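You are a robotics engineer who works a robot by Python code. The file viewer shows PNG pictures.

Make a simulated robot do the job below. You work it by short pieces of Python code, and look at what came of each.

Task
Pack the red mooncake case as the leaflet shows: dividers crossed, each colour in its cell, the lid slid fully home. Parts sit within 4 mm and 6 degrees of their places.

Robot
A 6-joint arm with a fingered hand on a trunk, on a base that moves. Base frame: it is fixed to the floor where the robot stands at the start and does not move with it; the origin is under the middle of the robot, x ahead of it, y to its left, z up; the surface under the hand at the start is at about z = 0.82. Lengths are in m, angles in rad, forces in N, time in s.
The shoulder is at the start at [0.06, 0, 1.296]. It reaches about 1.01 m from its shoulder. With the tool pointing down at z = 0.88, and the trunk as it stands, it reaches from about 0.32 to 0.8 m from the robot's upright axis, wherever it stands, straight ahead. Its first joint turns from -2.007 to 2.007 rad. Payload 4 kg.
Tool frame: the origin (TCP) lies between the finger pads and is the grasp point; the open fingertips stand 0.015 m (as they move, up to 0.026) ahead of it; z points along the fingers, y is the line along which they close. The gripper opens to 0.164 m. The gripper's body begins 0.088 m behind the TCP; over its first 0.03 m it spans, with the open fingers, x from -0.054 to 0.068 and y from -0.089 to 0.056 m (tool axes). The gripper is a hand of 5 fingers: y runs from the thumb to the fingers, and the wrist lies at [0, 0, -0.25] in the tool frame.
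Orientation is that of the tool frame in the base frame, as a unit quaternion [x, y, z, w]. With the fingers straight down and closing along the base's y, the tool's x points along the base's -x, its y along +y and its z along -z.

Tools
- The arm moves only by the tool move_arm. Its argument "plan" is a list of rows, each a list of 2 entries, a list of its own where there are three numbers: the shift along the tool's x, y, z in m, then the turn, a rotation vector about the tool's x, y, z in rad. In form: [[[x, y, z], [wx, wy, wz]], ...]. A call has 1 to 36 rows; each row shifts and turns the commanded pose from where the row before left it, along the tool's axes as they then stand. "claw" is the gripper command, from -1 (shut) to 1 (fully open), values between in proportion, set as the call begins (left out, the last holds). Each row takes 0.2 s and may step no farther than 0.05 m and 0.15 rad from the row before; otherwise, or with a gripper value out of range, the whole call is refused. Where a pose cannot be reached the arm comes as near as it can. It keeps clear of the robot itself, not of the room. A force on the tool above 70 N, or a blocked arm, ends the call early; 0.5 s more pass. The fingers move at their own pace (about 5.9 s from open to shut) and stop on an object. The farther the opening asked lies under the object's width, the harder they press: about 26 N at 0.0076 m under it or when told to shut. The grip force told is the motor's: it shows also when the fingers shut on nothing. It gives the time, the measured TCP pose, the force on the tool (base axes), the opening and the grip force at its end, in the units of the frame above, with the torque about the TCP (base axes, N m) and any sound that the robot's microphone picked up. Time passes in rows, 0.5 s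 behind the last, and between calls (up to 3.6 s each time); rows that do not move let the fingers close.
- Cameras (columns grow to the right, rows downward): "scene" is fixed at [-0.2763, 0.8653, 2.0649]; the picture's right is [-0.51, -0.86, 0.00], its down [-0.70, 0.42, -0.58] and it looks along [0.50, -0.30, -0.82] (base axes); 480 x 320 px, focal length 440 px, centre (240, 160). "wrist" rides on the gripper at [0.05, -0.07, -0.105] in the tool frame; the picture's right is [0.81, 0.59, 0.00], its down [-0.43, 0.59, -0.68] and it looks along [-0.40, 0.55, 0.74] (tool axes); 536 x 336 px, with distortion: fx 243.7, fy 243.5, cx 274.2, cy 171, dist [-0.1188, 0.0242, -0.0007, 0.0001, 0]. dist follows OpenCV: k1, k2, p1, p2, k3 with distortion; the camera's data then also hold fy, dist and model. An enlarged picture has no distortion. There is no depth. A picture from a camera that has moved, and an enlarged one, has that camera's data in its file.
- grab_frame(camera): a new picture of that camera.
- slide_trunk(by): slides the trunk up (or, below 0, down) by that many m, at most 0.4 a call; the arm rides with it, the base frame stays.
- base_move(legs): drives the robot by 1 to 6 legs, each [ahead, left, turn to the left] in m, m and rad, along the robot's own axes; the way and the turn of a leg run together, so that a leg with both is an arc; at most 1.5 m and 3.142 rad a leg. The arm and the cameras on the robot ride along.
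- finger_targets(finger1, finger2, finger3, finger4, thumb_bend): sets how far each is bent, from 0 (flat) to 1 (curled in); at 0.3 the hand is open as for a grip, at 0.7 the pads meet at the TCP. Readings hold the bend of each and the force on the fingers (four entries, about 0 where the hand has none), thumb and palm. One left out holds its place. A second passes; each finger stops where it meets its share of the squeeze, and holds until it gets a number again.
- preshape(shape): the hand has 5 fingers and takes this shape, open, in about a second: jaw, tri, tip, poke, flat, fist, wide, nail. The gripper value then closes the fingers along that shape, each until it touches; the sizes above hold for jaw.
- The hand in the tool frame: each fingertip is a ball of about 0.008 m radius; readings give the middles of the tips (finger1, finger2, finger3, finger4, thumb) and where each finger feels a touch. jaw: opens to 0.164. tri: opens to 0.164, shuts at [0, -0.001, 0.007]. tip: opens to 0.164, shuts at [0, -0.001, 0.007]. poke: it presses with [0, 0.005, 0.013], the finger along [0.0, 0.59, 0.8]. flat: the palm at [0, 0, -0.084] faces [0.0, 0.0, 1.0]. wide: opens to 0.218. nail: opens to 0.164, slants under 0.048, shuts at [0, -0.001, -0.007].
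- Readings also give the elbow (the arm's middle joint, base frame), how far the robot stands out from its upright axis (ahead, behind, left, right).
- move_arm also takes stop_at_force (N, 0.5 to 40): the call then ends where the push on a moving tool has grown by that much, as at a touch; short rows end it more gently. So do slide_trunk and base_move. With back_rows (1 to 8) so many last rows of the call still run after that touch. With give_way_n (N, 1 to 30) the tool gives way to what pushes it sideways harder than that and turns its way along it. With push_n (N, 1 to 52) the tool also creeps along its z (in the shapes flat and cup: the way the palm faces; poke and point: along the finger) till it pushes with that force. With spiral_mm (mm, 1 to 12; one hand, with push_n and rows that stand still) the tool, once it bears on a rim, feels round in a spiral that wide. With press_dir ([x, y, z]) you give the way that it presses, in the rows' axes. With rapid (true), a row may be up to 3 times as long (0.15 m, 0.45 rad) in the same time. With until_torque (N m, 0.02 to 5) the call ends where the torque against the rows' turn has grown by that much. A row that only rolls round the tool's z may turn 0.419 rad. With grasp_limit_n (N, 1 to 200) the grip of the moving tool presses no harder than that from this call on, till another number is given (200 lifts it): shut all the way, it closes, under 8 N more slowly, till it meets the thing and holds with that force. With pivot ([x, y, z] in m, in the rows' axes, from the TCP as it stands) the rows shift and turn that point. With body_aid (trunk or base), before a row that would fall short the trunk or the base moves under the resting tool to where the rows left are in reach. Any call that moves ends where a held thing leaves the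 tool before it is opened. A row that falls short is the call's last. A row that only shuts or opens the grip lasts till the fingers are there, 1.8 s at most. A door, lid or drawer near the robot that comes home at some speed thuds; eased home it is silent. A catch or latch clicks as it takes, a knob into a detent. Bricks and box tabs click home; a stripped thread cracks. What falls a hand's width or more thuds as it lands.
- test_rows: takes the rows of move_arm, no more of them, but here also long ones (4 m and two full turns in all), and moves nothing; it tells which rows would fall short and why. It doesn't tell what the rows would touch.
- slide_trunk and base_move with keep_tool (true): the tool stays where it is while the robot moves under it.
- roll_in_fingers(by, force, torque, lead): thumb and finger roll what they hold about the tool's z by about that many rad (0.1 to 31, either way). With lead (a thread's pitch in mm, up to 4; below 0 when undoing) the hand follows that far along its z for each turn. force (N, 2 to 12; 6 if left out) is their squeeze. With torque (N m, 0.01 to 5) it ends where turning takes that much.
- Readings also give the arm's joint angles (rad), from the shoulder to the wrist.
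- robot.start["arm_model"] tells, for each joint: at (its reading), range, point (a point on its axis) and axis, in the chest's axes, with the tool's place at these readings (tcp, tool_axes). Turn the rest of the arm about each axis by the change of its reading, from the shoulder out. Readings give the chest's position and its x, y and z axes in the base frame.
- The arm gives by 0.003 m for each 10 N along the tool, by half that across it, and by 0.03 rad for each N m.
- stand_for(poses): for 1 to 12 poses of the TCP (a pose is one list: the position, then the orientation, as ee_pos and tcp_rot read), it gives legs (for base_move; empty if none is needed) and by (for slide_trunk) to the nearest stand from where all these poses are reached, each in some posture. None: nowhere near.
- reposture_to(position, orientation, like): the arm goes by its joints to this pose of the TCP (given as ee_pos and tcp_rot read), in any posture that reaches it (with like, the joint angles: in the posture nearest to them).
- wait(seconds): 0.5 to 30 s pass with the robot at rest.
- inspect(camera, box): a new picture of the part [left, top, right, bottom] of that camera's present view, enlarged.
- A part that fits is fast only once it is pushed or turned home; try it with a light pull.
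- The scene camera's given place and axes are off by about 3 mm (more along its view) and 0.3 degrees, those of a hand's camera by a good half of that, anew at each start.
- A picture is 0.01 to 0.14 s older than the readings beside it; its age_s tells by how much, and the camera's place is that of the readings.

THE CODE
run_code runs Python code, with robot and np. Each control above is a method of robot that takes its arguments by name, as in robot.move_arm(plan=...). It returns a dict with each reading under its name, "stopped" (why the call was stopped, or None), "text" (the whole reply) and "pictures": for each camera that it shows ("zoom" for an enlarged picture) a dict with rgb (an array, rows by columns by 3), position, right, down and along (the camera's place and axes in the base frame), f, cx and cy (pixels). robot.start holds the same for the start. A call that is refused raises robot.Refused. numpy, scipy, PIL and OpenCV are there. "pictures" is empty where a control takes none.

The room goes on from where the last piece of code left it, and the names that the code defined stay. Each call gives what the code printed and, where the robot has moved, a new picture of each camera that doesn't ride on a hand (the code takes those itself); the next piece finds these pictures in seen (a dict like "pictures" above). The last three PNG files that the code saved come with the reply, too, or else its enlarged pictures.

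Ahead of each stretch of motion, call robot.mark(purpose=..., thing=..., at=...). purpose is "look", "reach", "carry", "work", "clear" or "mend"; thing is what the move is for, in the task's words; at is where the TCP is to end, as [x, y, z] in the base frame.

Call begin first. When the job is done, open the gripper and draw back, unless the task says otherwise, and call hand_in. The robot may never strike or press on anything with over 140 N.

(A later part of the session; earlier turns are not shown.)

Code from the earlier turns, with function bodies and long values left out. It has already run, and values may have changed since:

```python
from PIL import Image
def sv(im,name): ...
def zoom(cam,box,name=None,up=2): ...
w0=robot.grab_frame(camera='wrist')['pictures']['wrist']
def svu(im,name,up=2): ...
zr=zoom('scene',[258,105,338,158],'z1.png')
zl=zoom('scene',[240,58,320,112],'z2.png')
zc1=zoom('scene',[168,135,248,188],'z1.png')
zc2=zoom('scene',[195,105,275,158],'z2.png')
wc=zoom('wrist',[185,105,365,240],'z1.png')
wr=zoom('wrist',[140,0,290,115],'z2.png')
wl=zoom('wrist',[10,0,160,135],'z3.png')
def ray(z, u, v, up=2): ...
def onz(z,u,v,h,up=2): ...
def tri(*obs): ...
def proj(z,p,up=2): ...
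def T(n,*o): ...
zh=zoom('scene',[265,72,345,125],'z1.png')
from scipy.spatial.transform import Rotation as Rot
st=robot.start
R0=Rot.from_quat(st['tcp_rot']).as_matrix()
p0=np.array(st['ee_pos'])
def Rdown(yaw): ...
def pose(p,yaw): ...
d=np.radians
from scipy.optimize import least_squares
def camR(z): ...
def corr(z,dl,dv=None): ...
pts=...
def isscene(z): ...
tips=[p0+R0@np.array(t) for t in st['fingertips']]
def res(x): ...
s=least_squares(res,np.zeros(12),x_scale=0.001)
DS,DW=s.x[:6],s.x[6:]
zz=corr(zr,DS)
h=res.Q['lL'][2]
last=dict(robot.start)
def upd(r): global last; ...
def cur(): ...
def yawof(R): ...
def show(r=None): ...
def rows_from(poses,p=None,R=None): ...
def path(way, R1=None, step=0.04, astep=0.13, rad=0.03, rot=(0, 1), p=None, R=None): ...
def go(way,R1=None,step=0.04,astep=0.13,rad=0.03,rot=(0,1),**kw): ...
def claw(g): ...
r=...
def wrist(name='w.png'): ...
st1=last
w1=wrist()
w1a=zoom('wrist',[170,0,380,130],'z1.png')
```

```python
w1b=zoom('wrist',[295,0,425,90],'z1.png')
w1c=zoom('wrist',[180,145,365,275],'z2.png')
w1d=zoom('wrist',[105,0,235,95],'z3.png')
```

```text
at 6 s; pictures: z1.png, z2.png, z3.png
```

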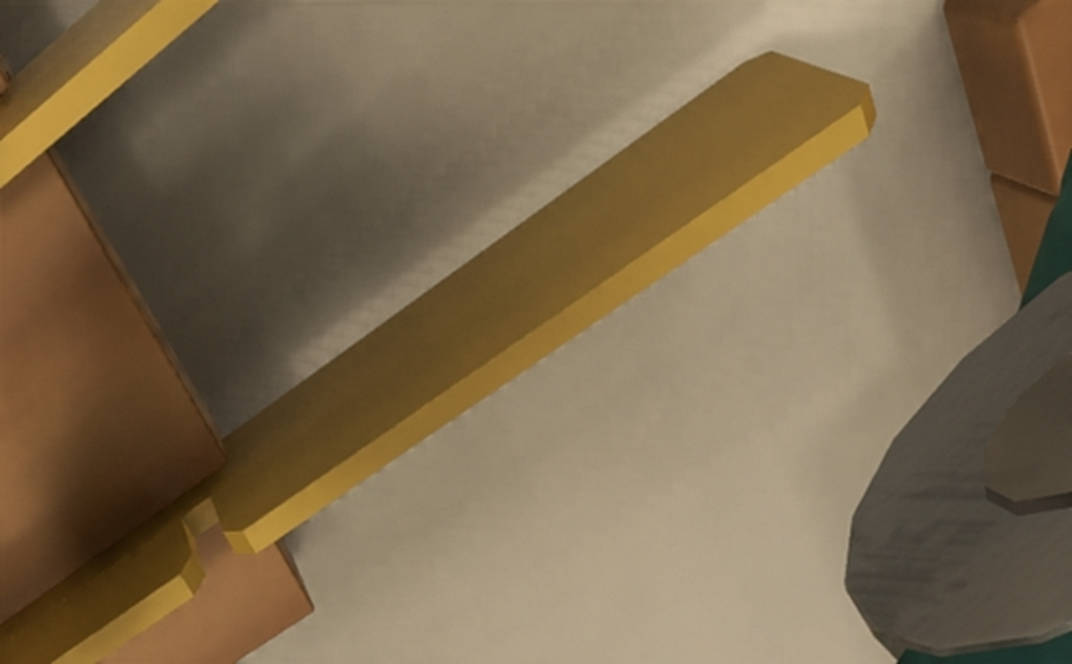

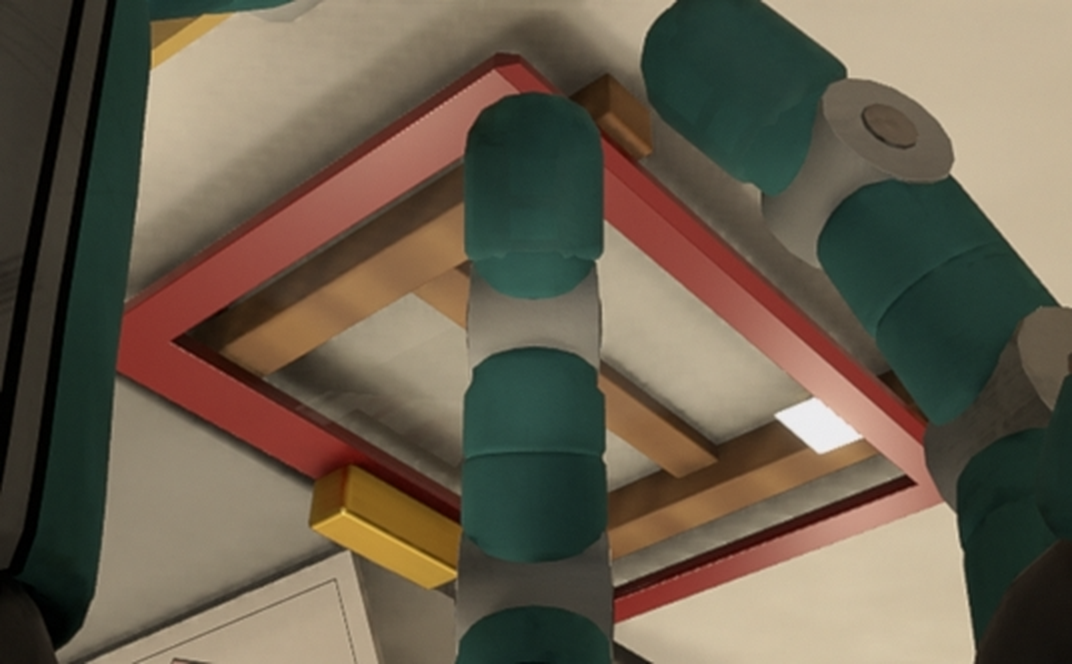

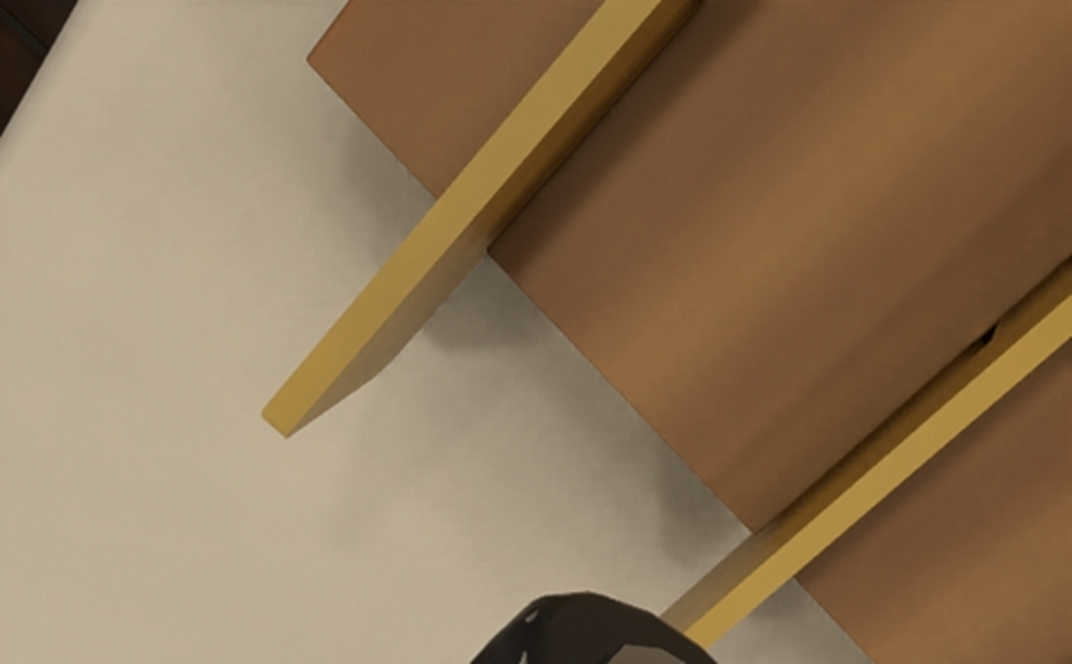

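```python
import cv2
PAR={};PRI={}
def par(n,v,s):
    PAR[n]=np.atleast_1d(np.array(v,float)).copy(); PRI[n]=(PAR[n].copy(),np.ones_like(PAR[n])*s)
par('ds',np.zeros(6),np.array([.003,.003,.005,.005,.005,.005])); PAR['ds'][:]=DS
par('dw',np.zeros(6),np.array([.0017,.0017,.003,.003,.003,.003]))
def vkey(z): return 'v%.4f_%.4f_%.4f'%tuple(z['position'])
def C(z,P=None):
    P=P or PAR
    return corr(z,P['ds']) if isscene(z) else corr(z,P['dw'],P.get(vkey(z)))
def frame(q): return q[:3],Rot.from_euler('ZYX',q[3:6]).as_matrix()
OBS=[]  # (z, body, fn local point or (fnA,fnB), uv, sigma)
def regview(z):
    if not isscene(z) and vkey(z) not in PAR: par(vkey(z),np.zeros(6),np.array([.0003]*3+[.001]*3))
_cache={}
def loc(e,P):
    if e not in _cache: _cache[e]=compile(e,'e','eval')
    return np.array(eval(_cache[e],{},P['_s']),float)
def scal(P): P['_s']={k:float(v[0]) for k,v in P.items() if k!='_s' and len(v)==1}; return P
def W(body,e,P=None):
    P=P or scal(dict(PAR))
    if e is None: return P[body]
    o,R=frame(P[body]); return o+R@loc(e,P)
def ob(z,body,e,u,v,s=1.5): regview(z); OBS.append((z,body,e,np.array([u,v],float),s))
def free(n,*o):
    if n not in PAR: par(n,tri(*[(C(z),u,v) for z,u,v in o])[0],1.0)
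    for z,u,v in o: ob(z,n,None,u,v)
EXTRA=[]
def resid(P,obs):
    cams={};fr={};out=[]
    for z,b,e,uv,s in obs:
        if id(z) not in cams: cams[id(z)]=C(z,P)
        c=cams[id(z)]
        if e is None: out.append((proj(c,P[b])-uv)/s); continue
        if b not in fr: fr[b]=frame(P[b])
        o,R=fr[b]
        if isinstance(e,tuple):
            A,B=[proj(c,o+R@loc(k,P)) for k in e]; t=(B-A)/np.linalg.norm(B-A)
            out.append((uv.reshape(-1,2)-A)@np.array([-t[1],t[0]])/s)
        else: out.append((proj(c,o+R@loc(e,P))-uv)/s)
    return out
def solve(names=None,obs=None,verbose=True):
    ex=names is None
    names=names or list(PAR); obs=obs or OBS
    idx=np.cumsum([0]+[len(PAR[n]) for n in names])
    def un(x):
        P=dict(PAR)
        for i,n in enumerate(names): P[n]=x[idx[i]:idx[i+1]]
        return scal(P)
    def f(x):
        P=un(x)
        return np.concatenate(resid(P,obs)+[(P[n]-PRI[n][0])/PRI[n][1] for n in names]+([np.atleast_1d(g(P)) for g in EXTRA] if ex else []))
    x=np.concatenate([PAR[n] for n in names])
    for it in range(5):
        r0=f(x); J=np.array([(f(x+1e-6*e)-r0)/1e-6 for e in np.eye(len(x))]).T
        w=1/np.sqrt(np.maximum(1,np.abs(r0)/2.5)) if it>0 else np.ones_like(r0)
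        dx=np.linalg.lstsq(J*w[:,None],-r0*w,rcond=None)[0]; x=x+dx
        if it>0 and np.abs(dx).max()<3e-5: break
    sd=np.sqrt(np.diag(np.linalg.inv(J.T@J))); P=un(x)
    for i,n in enumerate(names):
        PAR[n]=P[n].copy()
        if verbose and not n.startswith('p_'): print(n,P[n],'+-',sd[idx[i]:idx[i+1]])
    for o,r in zip(obs,resid(P,obs)):
        if np.abs(r).max()>3: print('  big',isscene(o[0]),o[1],o[2],o[3].ravel()[:2],(r*o[4]).round(1))
    print('chi2',(f(x)**2).sum(),len(r0)-len(x))
free('p_r1',(zr,578,531),(wr,794,140))
free('p_r2',(zr,426,406),(wr,646,337),(w1a,571,48))
free('p_r3',(zr,316,318),(wr,551,459),(w1a,731,329),(w1b,222,465))
free('p_r4',(zr,611,266),(wr,376,97),(w1a,178,396),(w1d,753,534))
free('p_r5',(zr,263,274),(wr,511,513),(w1a,798,434),(w1b,312,609))
free('p_r6',(zr,764,387),(w1d,308,63))
free('p_r7',(zr,448,139),(wr,254,317))
free('p_w1',(wl,312,107),(w1c,173,341))
free('p_w2',(zl,183,283),(w1c,918,484))
free('p_w3',(zl,412,113),(wl,264,549))
free('p_sFR',(zc2,794,446),(wc,429,86));free('p_sFL',(zc1,494,576),(wc,863,402))
def level(ns,s=0.0003):
    def g(P):
        h=np.array([P[n][2] for n in ns]); return (h-h.mean())/s
    EXTRA.append(g)
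level(['p_r%d'%i for i in range(1,8)]);level(['p_w1','p_w2','p_w3']);level(['p_sFR','p_sFL'])
# case: origin centre of top; X to the back, Y to the left
par('case',[0.549,0.463,0.877,d(12.8),0,0],np.array([1,1,1,1,1e-4,1e-4]))
par('a',0.076,1);par('b',0.11,1)
for e,o in {'(a,b,0)':pts['cBL'],'(a,-b,0)':pts['cBR'],'(-a,-b,0)':pts['cFR'],'(-a,b,0)':pts['cFL']}.items():
    for z,u,v in o: ob(z,'case',e,u,v)
# long divider: origin middle of top edge
par('long',[0.4993,0.1907,0.856,d(10.5),0,0],np.array([1,1,1,1,0.02,0.002]))
for n,v in dict(L=0.104,H=0.028,t=0.002,c=0.002,sp=0.034,sw=0.0025,sc=0.002,sd=0.015).items(): par(n,v,0.005)
for e,u,v in [('(-t,L-c,0)',861,104),('(t,L-c,0)',870,137),('(-t,L,-c)',869,86),('(t,L,-c)',876,117),('(-t,sp+sw+sc,0)',243,530),('(t,sp+sw+sc,0)',254,553),('(-t,sp-sw-sc,0)',181,574),('(t,sp-sw-sc,0)',193,597),('(-t,sp+sw,-sc)',223,529),('(-t,sp-sw,-sc)',194,550),('(-t,sp+sw,-sd)',210,497),('(-t,sp-sw,-sd)',184,516),('(-t,L,c-H)',772,52),('(-t,L-c,-H)',745,62)]: ob(w1b,'long',e,u,v)
for e,u,v in [('(-t,L-c,0)',163,390),('(t,L-c,0)',156,384),('(t,c-L,0)',643,28),('(-t,c-L,0)',650,34),('(t,sp+sw+sc,0)',315,268)]: ob(zr,'long',e,u,v)
for e,u,v in [('(t,L-c,0)',710,635),('(t,-sp-sw-sc,0)',266,286),('(t,-sp+sw+sc,0)',291,303),('(t,sp-sw-sc,0)',503,472)]: ob(wr,'long',e,u,v,2)
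import time;t0=time.time();solve();print(time.time()-t0)
print(PAR['p_r1'],PAR['p_w1'],PAR['p_sFR'])
```

```text
ds [-0.0003  0.0024 -0.0017 -0.0043 -0.0012  0.0035] +- [0.0026 0.0023 0.0041 0.0015 0.0017 0.0025]
dw [ 0.0003  0.0002 -0.0007  0.0012  0.0002 -0.0005] +- [0.0007 0.0014 0.0016 0.0018 0.0022 0.0021]
v0.3346_0.1712_1.1937 [-0.     -0.     -0.0001 -0.0001  0.0002  0.0004] +- [0.0003 0.0003 0.0003 0.0009 0.001  0.0009]
v0.4200_0.2247_1.0241 [ 0.      0.      0.0001 -0.0001 -0.     -0.0003] +- [0.0003 0.0003 0.0003 0.001  0.001  0.0009]
case [0.5472 0.4626 0.8756 0.225  0.     0.    ] +- [0.0011 0.0011 0.0024 0.0029 0.0001 0.0001]
a [0.076] +- [0.0003]
b [0.1101] +- [0.0004]
long [0.4967 0.1898 0.8559 0.1896 0.0059 0.    ] +- [0.0006 0.0006 0.0023 0.0028 0.0068 0.0018]
L [0.1051] +- [0.0004]
H [0.0268] +- [0.0004]
t [0.0016] +- [0.]
c [0.0018] +- [0.0001]
sp [0.0347] +- [0.0002]
sw [0.0018] +- [0.0001]
sc [0.0022] +- [0.0001]
sd [0.0135] +- [0.0004]
  big False long (-t,sp+sw,-sc) [223. 529.] [-0.9  4.7]
chi2 71.54157416865496 136
0.2368183135986328
[0.3822 0.2081 0.8377] [0.6011 0.0331 0.8377] [0.4895 0.3247 0.8366]
at 6 s; pictures: none, as the robot has not moved
```

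```python
q=PAR['long']; yl=q[3]-np.pi/2
tgt=q[:3]+Rdown(yl)[:,1]*0.001; tgt[2]=0.8565
robot.mark(purpose='reach',thing='long divider',at=list(map(float,tgt)))
r=go([tgt],Rdown(yl),step=0.02)
w=wrist()
```

```text
6 rows t 7.3 stop None p [0.4976 0.1903 0.8574] yaw -78.97 z [ 0.0028  0.0003 -1.    ] F [-0.4, -0.2, -0.1] T [0.0, 0.01, -0.03] gap 0.0289 ff 0.1 [0.0, 0.0, 0.0, 0.0, 0.0, 0.0]
at 7 s; pictures: scene, w.png
```

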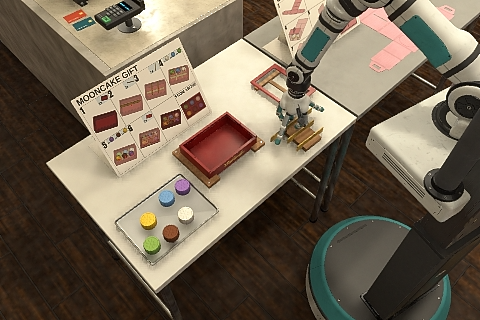

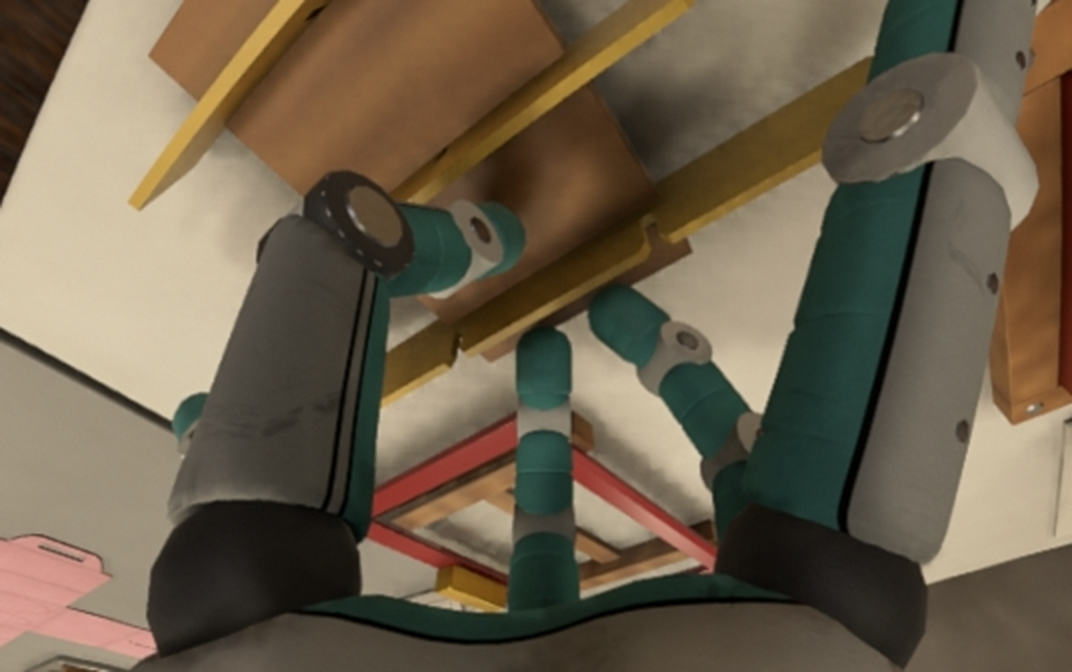

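```python
from scipy.ndimage import map_coordinates,gaussian_filter
def poly(pp,close=True): return list(zip(pp,pp[1:]+pp[:1])) if close else list(zip(pp[:-1],pp[1:]))
def prof_long(x):
    return [s%x for s in ['(%s,L-c,0)','(%s,L,-c)','(%s,L,c-H)','(%s,L-c,-H)','(%s,c-L,-H)','(%s,-L,c-H)','(%s,-L,-c)','(%s,c-L,0)','(%s,-sp-sw-sc,0)','(%s,-sp-sw,-sc)','(%s,-sp-sw,-sd)','(%s,-sp+sw,-sd)','(%s,-sp+sw,-sc)','(%s,-sp+sw+sc,0)','(%s,sp-sw-sc,0)','(%s,sp-sw,-sc)','(%s,sp-sw,-sd)','(%s,sp+sw,-sd)','(%s,sp+sw,-sc)','(%s,sp+sw+sc,0)']]
E_long=poly(prof_long('-t'))+poly(prof_long('t'))
def overlay(z,items,name,gamma=1.0):
    im=np.array(Image.fromarray(z['rgb']).resize((z['rgb'].shape[1]*2,z['rgb'].shape[0]*2),Image.LANCZOS)); c=C(z); P=scal(dict(PAR))
    im=(255*(im/255.)**gamma).astype(np.uint8)
    cols=[(0,255,255),(0,255,0),(255,0,255),(0,0,255),(255,255,255)]
    for k,(b,E) in enumerate(items):
        for e in E:
            A3,B3=W(b,e[0],P),W(b,e[1],P)
            if min((A3-c['position'])@c['along'],(B3-c['position'])@c['along'])<0.01: continue
            A,B=proj(c,A3),proj(c,B3)
            cv2.line(im,tuple(int(x) for x in np.round(A*16)),tuple(int(x) for x in np.round(B*16)),cols[k%5],1,cv2.LINE_AA,4)
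    Image.fromarray(im).save(name)
w2a=zoom('wrist',[190,85,365,205],'z1.png')
overlay(w2a,[('long',E_long)],'o1.png')
w2b=zoom('wrist',[55,0,355,150],'z2.png')
```

```text
at 7 s; pictures: z1.png, o1.png, z2.png
```

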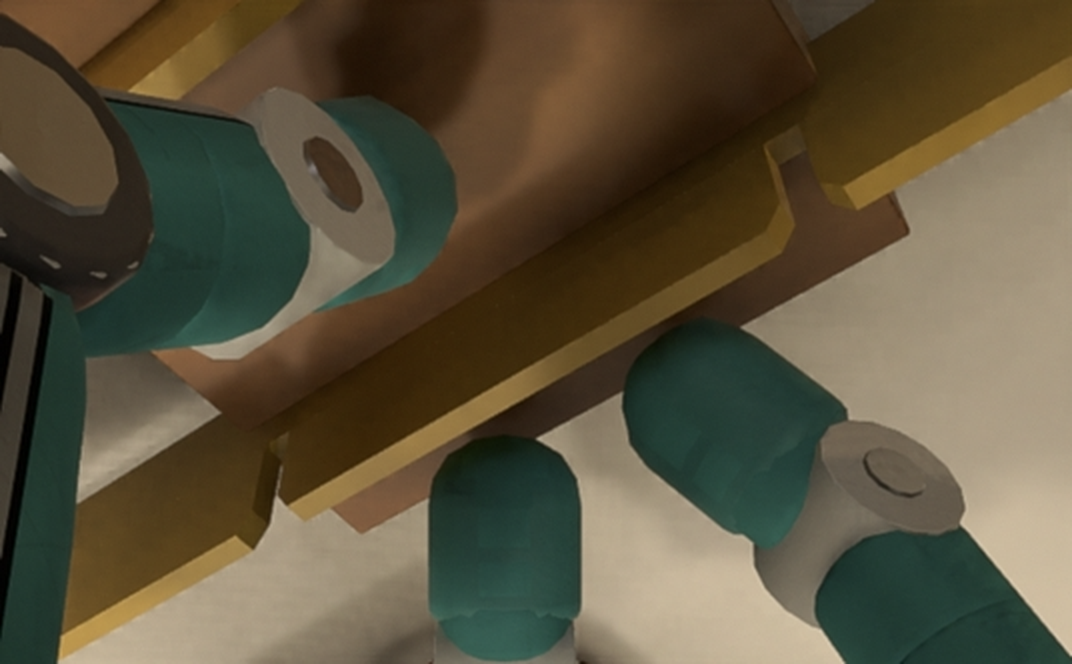

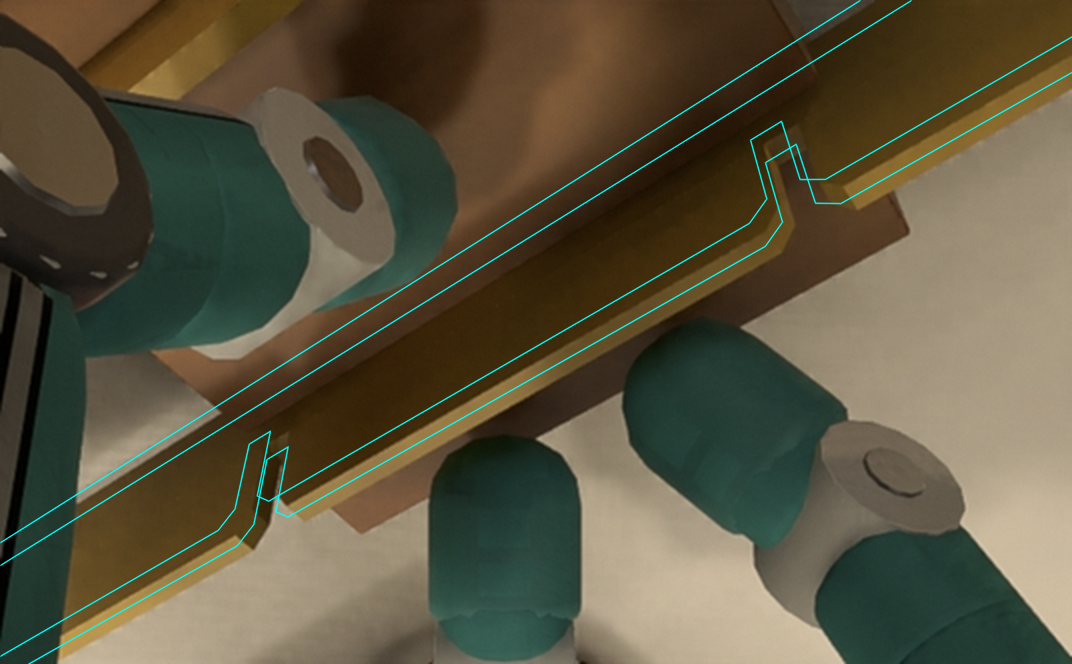

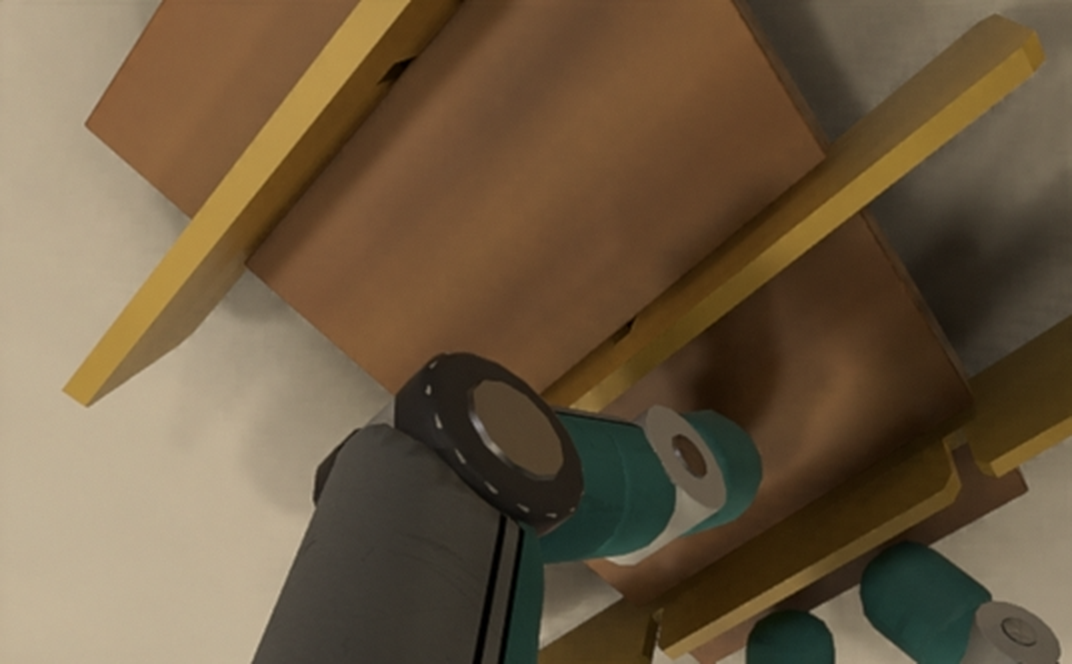

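```python
st2=last
for e,u,v in [('(-t,sp+sw+sc,0)',843,186),('(t,sp+sw+sc,0)',858,209),('(-t,sp-sw-sc,0)',768,231),('(t,sp-sw-sc,0)',782,253),('(-t,sp+sw,-sd)',797,125),('(-t,sp-sw,-sd)',764,146),('(-t,-sp-sw-sc,0)',236,535),('(t,-sp-sw-sc,0)',253,550),('(-t,-sp+sw+sc,0)',288,504),('(t,-sp+sw+sc,0)',305,520)]: ob(w2a,'long',e,u,v)
free('p_r5',(w2a,909,234),(w2b,1027,491));free('p_r7',(w2a,362,533));free('p_r6',(w2b,86,125));free('p_r2',(w2b,824,158))
free('p_r8',(w2b,246,263),(w1d,489,251))
par('s1',[0.454,0.181,0.856,d(10.5),0,0],np.array([1,1,1,1,0.02,0.002]));par('s2',[0.410,0.172,0.856,d(10.5),0,0],np.array([1,1,1,1,0.02,0.002]));par('S',0.066,0.005)
for e,u,v in [('(-t,S-c,0)',1022,46),('(t,S-c,0)',1035,71),('(-t,S,-c)',1033,30),('(t,S,-c)',1046,54),('(-t,S,c-H)',996,14)]: ob(w2b,'s1',e,u,v)
for z,e,u,v in [(w2b,'(-t,c-S,0)',63,390),(w2b,'(t,c-S,0)',86,407),(w1d,'(-t,c-S,0)',262,414),(w1d,'(t,c-S,0)',286,437),(zr,'(t,S-c,0)',472,495),(zr,'(t,c-S,0)',779,261),(wr,'(t,S-c,0)',814,308)]: ob(z,'s2',e,u,v)
for z,e,u,v in [(zr,'(t,S-c,0)',359,402),(zr,'(t,c-S,0)',666,175),(wr,'(t,S-c,0)',703,438)]: ob(z,'s1',e,u,v)
level(['long','s1','s2'],0.0002)
solve()
p,R=cur()
for t in last['fingertips']: print(proj(C(w2a),p+R@np.array(t)),proj(w2a,p+R@np.array(t)))
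for s_,z in ((robot.start,w0),(st1,w1),(st2,w2a)):
    p,R=np.array(s_['ee_pos']),Rot.from_quat(s_['tcp_rot']).as_matrix()
    print(R.T@(z['position']-p),(R.T@camR(z)).T.ravel(), camR(z).T@(p-z['position']))
```

```text
ds [ 0.      0.003  -0.0008 -0.0036 -0.0015  0.0039] +- [0.0026 0.0022 0.0036 0.0015 0.0017 0.0024]
dw [-0.0005  0.0006 -0.0004  0.0015  0.0005  0.0003] +- [0.0006 0.0014 0.0016 0.0016 0.0021 0.002 ]
v0.3346_0.1712_1.1937 [ 0.     -0.     -0.0001 -0.0002 -0.      0.0007] +- [0.0003 0.0003 0.0003 0.0009 0.0009 0.0009]
v0.4200_0.2247_1.0241 [ 0.0004  0.0005  0.0004  0.0009 -0.0007 -0.0003] +- [0.0002 0.0002 0.0002 0.0009 0.0009 0.0008]
case [0.5478 0.4624 0.8757 0.2248 0.     0.    ] +- [0.001  0.0009 0.0023 0.0029 0.0001 0.0001]
a [0.076] +- [0.0003]
b [0.11] +- [0.0003]
long [ 0.4973  0.1899  0.8563  0.1892  0.0094 -0.0007] +- [0.0005 0.0005 0.0021 0.0027 0.0063 0.0017]
L [0.1049] +- [0.0003]
H [0.0266] +- [0.0004]
t [0.0015] +- [0.]
c [0.0019] +- [0.0001]
sp [0.0344] +- [0.0001]
sw [0.0018] +- [0.0001]
sc [0.0022] +- [0.0001]
sd [0.0138] +- [0.0002]
v0.4207_0.2272_0.9620 [-0.0004 -0.0005 -0.0002 -0.0007  0.0007 -0.0004] +- [0.0002 0.0002 0.0002 0.0009 0.0009 0.0008]
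s1 [ 0.4533  0.1812  0.8564  0.1928 -0.006   0.0006] +- [0.0006 0.0005 0.0021 0.0047 0.008  0.0019]
s2 [ 0.4094  0.1729  0.8563  0.1887 -0.004   0.0009] +- [0.0005 0.0005 0.0021 0.0035 0.0195 0.0019]
S [0.0669] +- [0.0002]
  big False long (-t,sp+sw,-sc) [223. 529.] [-0.2  5.4]
chi2 119.60154635237726 203
[1929.155  -992.8798] [1915.7498 -998.3078]
[704.4606 397.6655] [694.3781 398.1375]
[516.6972 501.9716] [506.854  502.4801]
[-454.5788  692.9198] [-466.9375  693.9907]
[383.4988 208.2182] [371.2408 208.4809]
[ 0.0519 -0.0691 -0.1038] [ 0.8079  0.5893 -0.0007 -0.4327  0.5924 -0.6796 -0.4001  0.5493  0.7336] [-0.0013 -0.0071  0.1349]
[ 0.0505 -0.0705 -0.1034] [ 0.8089  0.5879 -0.0005 -0.4324  0.5944 -0.6781 -0.3983  0.5487  0.735 ] [ 0.0005 -0.0064  0.1348]
[ 0.0509 -0.0681 -0.1048] [ 0.8081  0.589   0.0001 -0.4341  0.5957 -0.6757 -0.3981  0.546   0.7372] [-0.001  -0.0081  0.1347]
at 7 s; pictures: none, as the robot has not moved
```

```python
Z=[[0,0,0],[0,0,0]]
r=upd(robot.move_arm(plan=[Z],claw=-1)); show(); print(r['fingertips'])
w3a=zoom('wrist',[190,85,365,205],'z1.png')
```

```text
t 9.2 stop None p [0.4975 0.1904 0.8573] yaw -79.13 z [ 0.0025  0.0031 -1.    ] F [0.2, 1.0, 0.9] T [0.03, -0.01, 0.0] gap 0.0023 ff 26.0 [0.1, 19.4, 19.6, 0.0, 24.8, 0.0]
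    touch: [-, [0.0036, 0.0037, 0.0066], [-0.0041, 0.0029, 0.0073], -, [0.0004, -0.0008, 0.0048]]
[[0.1029, -0.034, -0.0031], [0.0056, 0.0064, 0.0064], [-0.0044, 0.0061, 0.0076], [-0.105, -0.0338, -0.0031], [0.0009, -0.006, 0.0043]]
at 9 s; pictures: scene, z1.png
```

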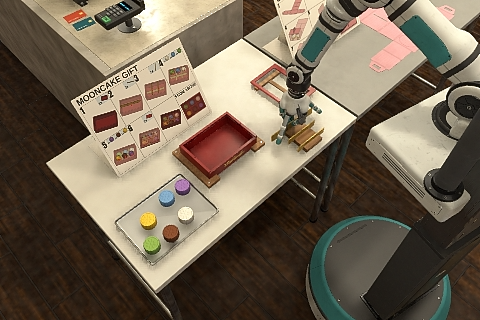

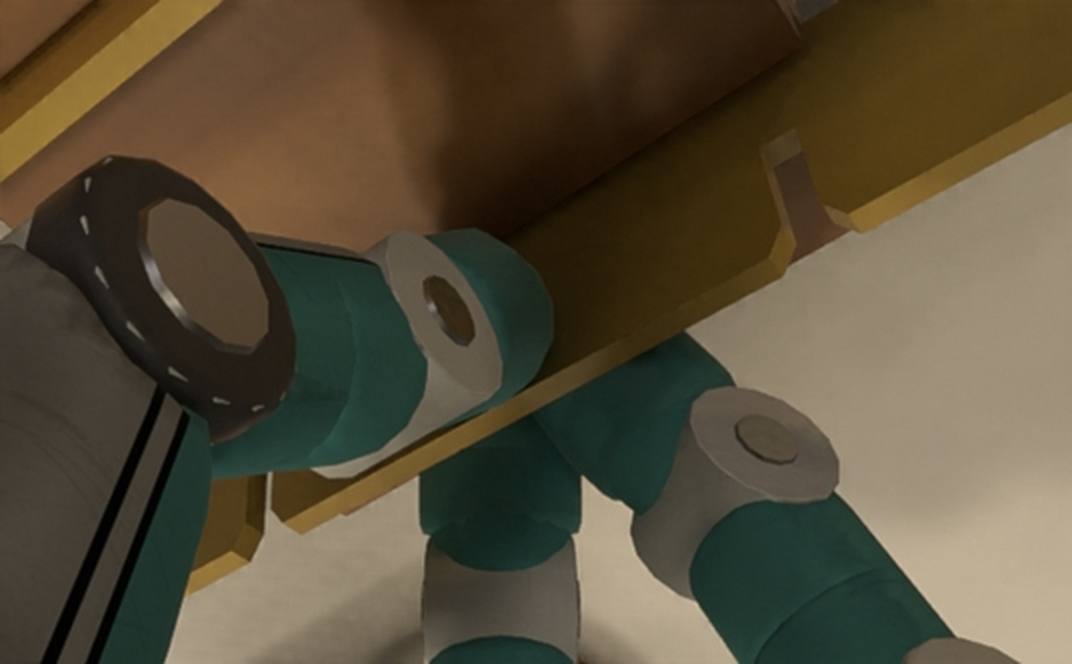

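```python
s3=zoom('scene',[258,105,338,158],'z1.png')
w3b=zoom('wrist',[55,0,355,150],'z2.png')
w3=wrist()
print(last['text'])
```

```text
time: 9.2
ee_pos: [0.4975, 0.1904, 0.8573]
tcp_rot: [0.637, 0.771, 0.002, 0.0]
force: [0.2, 1.0, 0.9]
mean force: [0.04, 0.0, 0.34]
ft_torque: [0.03, -0.01, 0.0]
finger_gap: 0.0023
finger_force: 26.0
shape: tri
bend: [0.14, 0.69, 0.69, 0.13, 0.68]
finger forces: [0.1, 19.4, 19.6, 0.0, 24.8, 0.0]
fingertips: [[0.1029, -0.034, -0.0031], [0.0056, 0.0064, 0.0064], [-0.0044, 0.0061, 0.0076], [-0.105, -0.0338, -0.0031], [0.0009, -0.006, 0.0043]]
touch: [-, [0.0036, 0.0037, 0.0066], [-0.0041, 0.0029, 0.0073], -, [0.0004, -0.0008, 0.0048]]
joint angles: [-0.407, 0.923, 0.0, 1.883, 0.007, 0.33, 0.209]
elbow: [0.3385, 0.1209, 1.4747]
joints allow a turn about the tool's z of: [2.793, -3.142]
trunk travel left (down, up): [-0.824, 0.166]
robot x, y, heading: [0.0022, -0.0042, -0.0]
stands out: [0.555, 0.308, 0.308, 0.308]
chest position: [0.0012, 0.002, 1.2952]
chest axes: [[1.0, 0.0, -0.0017], [0.0, 1.0, -0.0017], [0.0017, 0.0017, 1.0]]
at 9 s; pictures: z1.png, z2.png, w.png
```

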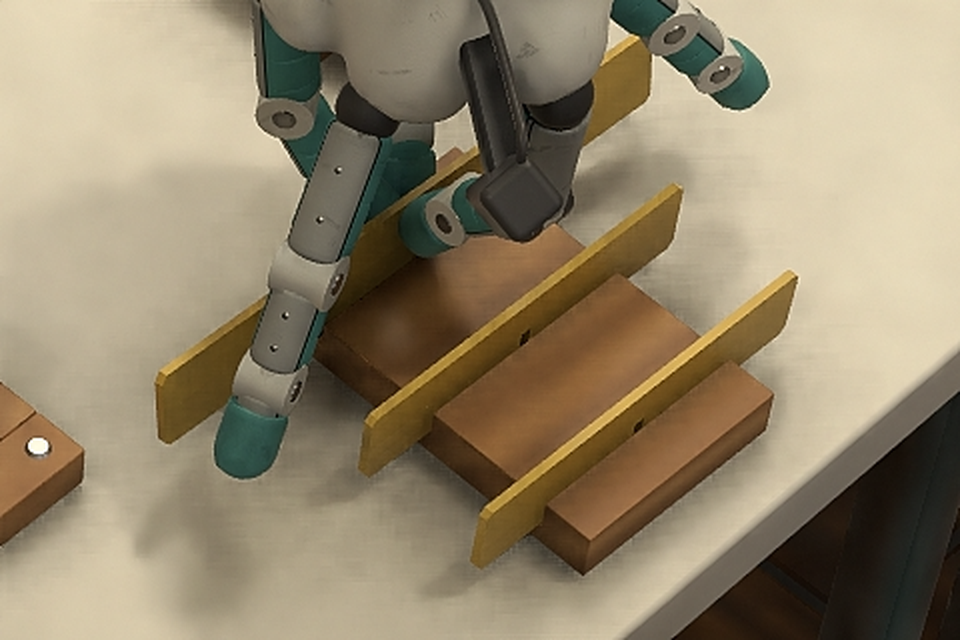

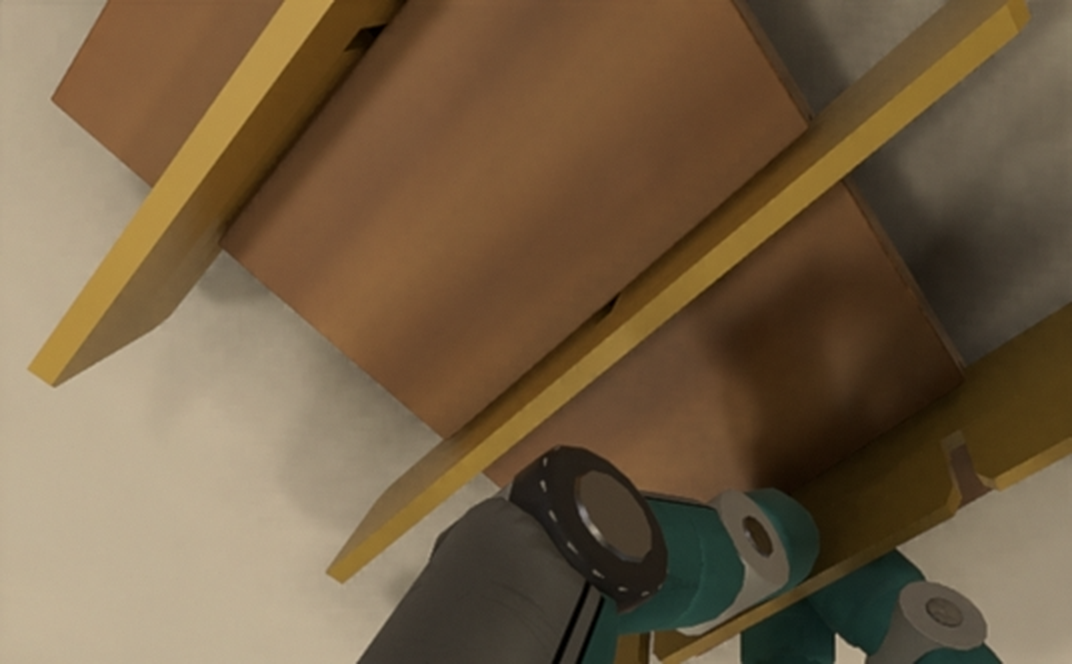

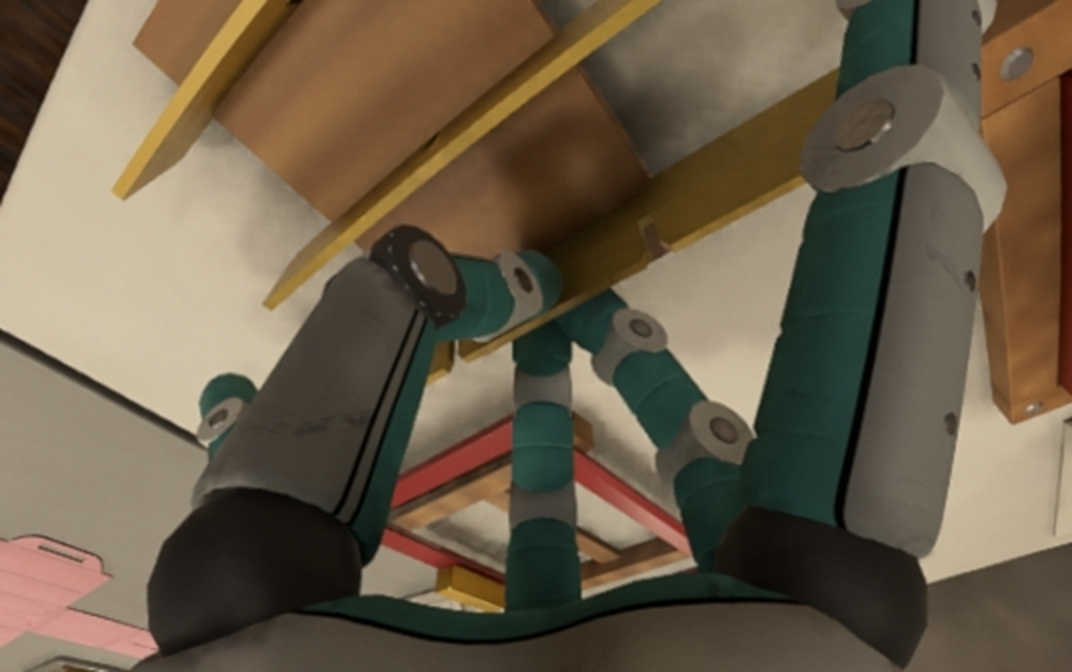

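```python
def fitbody(name,init,obs,sig=np.array([.01,.01,.01,.3,.3,.3]),verbose=True):
    par(name,init,sig); O=[]
    for o in obs:
        z,e,u,v=o[:4]; regview(z); O.append((z,name,e,np.array([u,v],float),1.5))
    solve([name],O,False)
    q=PAR[name]; print(name,q[:3],np.degrees(q[3:])); return q
fitbody('tmp',PAR['long'],[(w3a,e,u,v) for e,u,v in [('(-t,sp+sw+sc,0)',848,213),('(t,sp+sw+sc,0)',860,232),('(-t,sp-sw-sc,0)',770,259),('(t,sp-sw-sc,0)',783,277),('(-t,sp+sw,-sd)',793,128),('(-t,sp-sw,-sd)',760,149),('(t,-sp-sw-sc,0)',248,563),('(t,-sp+sw+sc,0)',301,534)]]); del PAR['tmp']
r=upd(robot.move_arm(plan=[Z,Z],grasp_limit_n=7)); show(); print(r['fingertips'])
w4a=zoom('wrist',[190,85,365,205],'z1.png')
```

```text
chi2 9.01348360155327 16
tmp [0.4976 0.1902 0.8599] [11.5436 10.8748  1.9455]
t 10.1 stop None p [0.4975 0.1904 0.8576] yaw -79.13 z [ 0.0025  0.0031 -1.    ] F [-0.6, 0.0, -0.4] T [0.0, 0.02, -0.01] gap 0.0015 ff 7.6 [0.0, 7.9, 8.0, 0.1, 9.0, 0.0]
    touch: [-, [0.0026, 0.0038, 0.0072], [-0.0045, 0.0038, 0.0063], -, [0.0002, -0.002, 0.0058]]
[[0.0957, -0.0304, 0.0023], [0.0057, 0.007, 0.0075], [-0.0066, 0.0072, 0.0076], [-0.0979, -0.0319, 0.001], [-0.0003, -0.0072, 0.0046]]
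at 10 s; pictures: scene, z1.png
```

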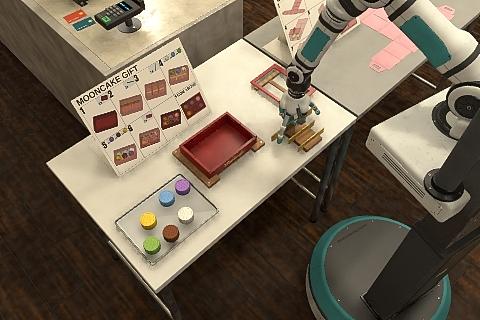

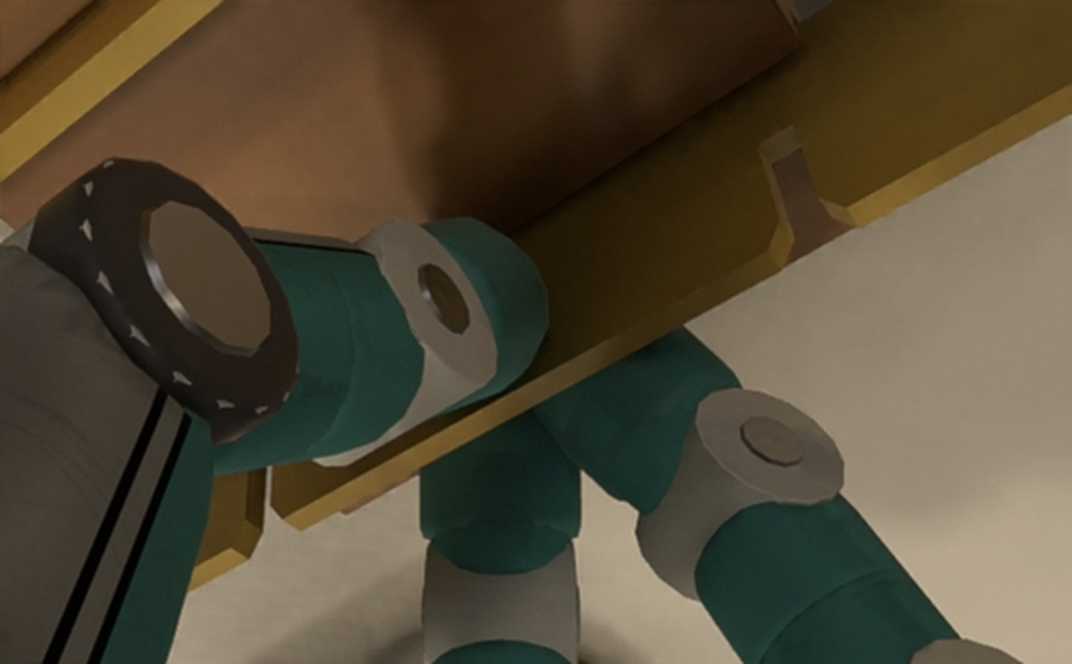

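```python
q=fitbody('tmp',PAR['long'],[(w4a,e,u,v) for e,u,v in [('(-t,sp+sw+sc,0)',846,206),('(t,sp+sw+sc,0)',858,226),('(-t,sp-sw-sc,0)',768,251),('(t,sp-sw-sc,0)',781,270),('(-t,sp+sw,-sd)',792,125),('(-t,sp-sw,-sd)',759,147),('(t,-sp-sw-sc,0)',247,560),('(t,-sp+sw+sc,0)',299,531)]]); del PAR['tmp']
def hand_for(q,qd):
    p,R=cur(); o,S=frame(np.array(q)); od,Sd=frame(np.array(qd)); D=Sd@S.T
    return od+D@(p-o),D@R
o,S=frame(q); piv=o+S@[0,0,-0.024]
poses=[]
for f,h in [(0.3,0.0005),(0.7,0.002),(1,0.005),(1,0.010),(1,0.018),(1,0.028),(1,0.04)]:
    qd=q.copy(); qd[4]*=(1-f); qd[5]*=(1-f); qd[3]=q[3]+f*(0.19-q[3])
    qd[:3]=piv+frame(qd)[1]@[0,0,0.024]+[0,0,h]; poses.append(hand_for(q,qd))
robot.mark(purpose='carry',thing='long divider',at=[0.548,0.4624,0.855])
r=upd(robot.move_arm(plan=rows_from(poses),grasp_limit_n=10)); show(); print(r['fingertips'])
w5a=zoom('wrist',[190,85,365,205],'z1.png'); w5=wrist(); s5=zoom('scene',[258,100,338,153],'z2.png')
```

```text
chi2 5.657669608050943 16
tmp [0.4974 0.1902 0.8596] [11.1936  9.0311  1.3062]
t 12.0 stop None p [0.4946 0.1919 0.8976] yaw -79.15 z [ 0.1579  0.0064 -0.9874] F [-1.3, 0.2, -0.4] T [0.0, 0.0, 0.01] gap 0.0025 ff 10.3 [0.0, 8.3, 8.4, 0.0, 8.7, 0.1]
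    touch: [-, [0.0035, 0.0034, 0.0073], [-0.003, 0.004, 0.0074], -, [-0.0003, -0.0022, 0.0057]]
[[0.0885, -0.0294, 0.005], [0.0066, 0.0068, 0.0069], [-0.0066, 0.0072, 0.0076], [-0.09, -0.0282, 0.0051], [-0.0003, -0.0064, 0.004]]
at 12 s; pictures: scene, z1.png, w.png, z2.png
```

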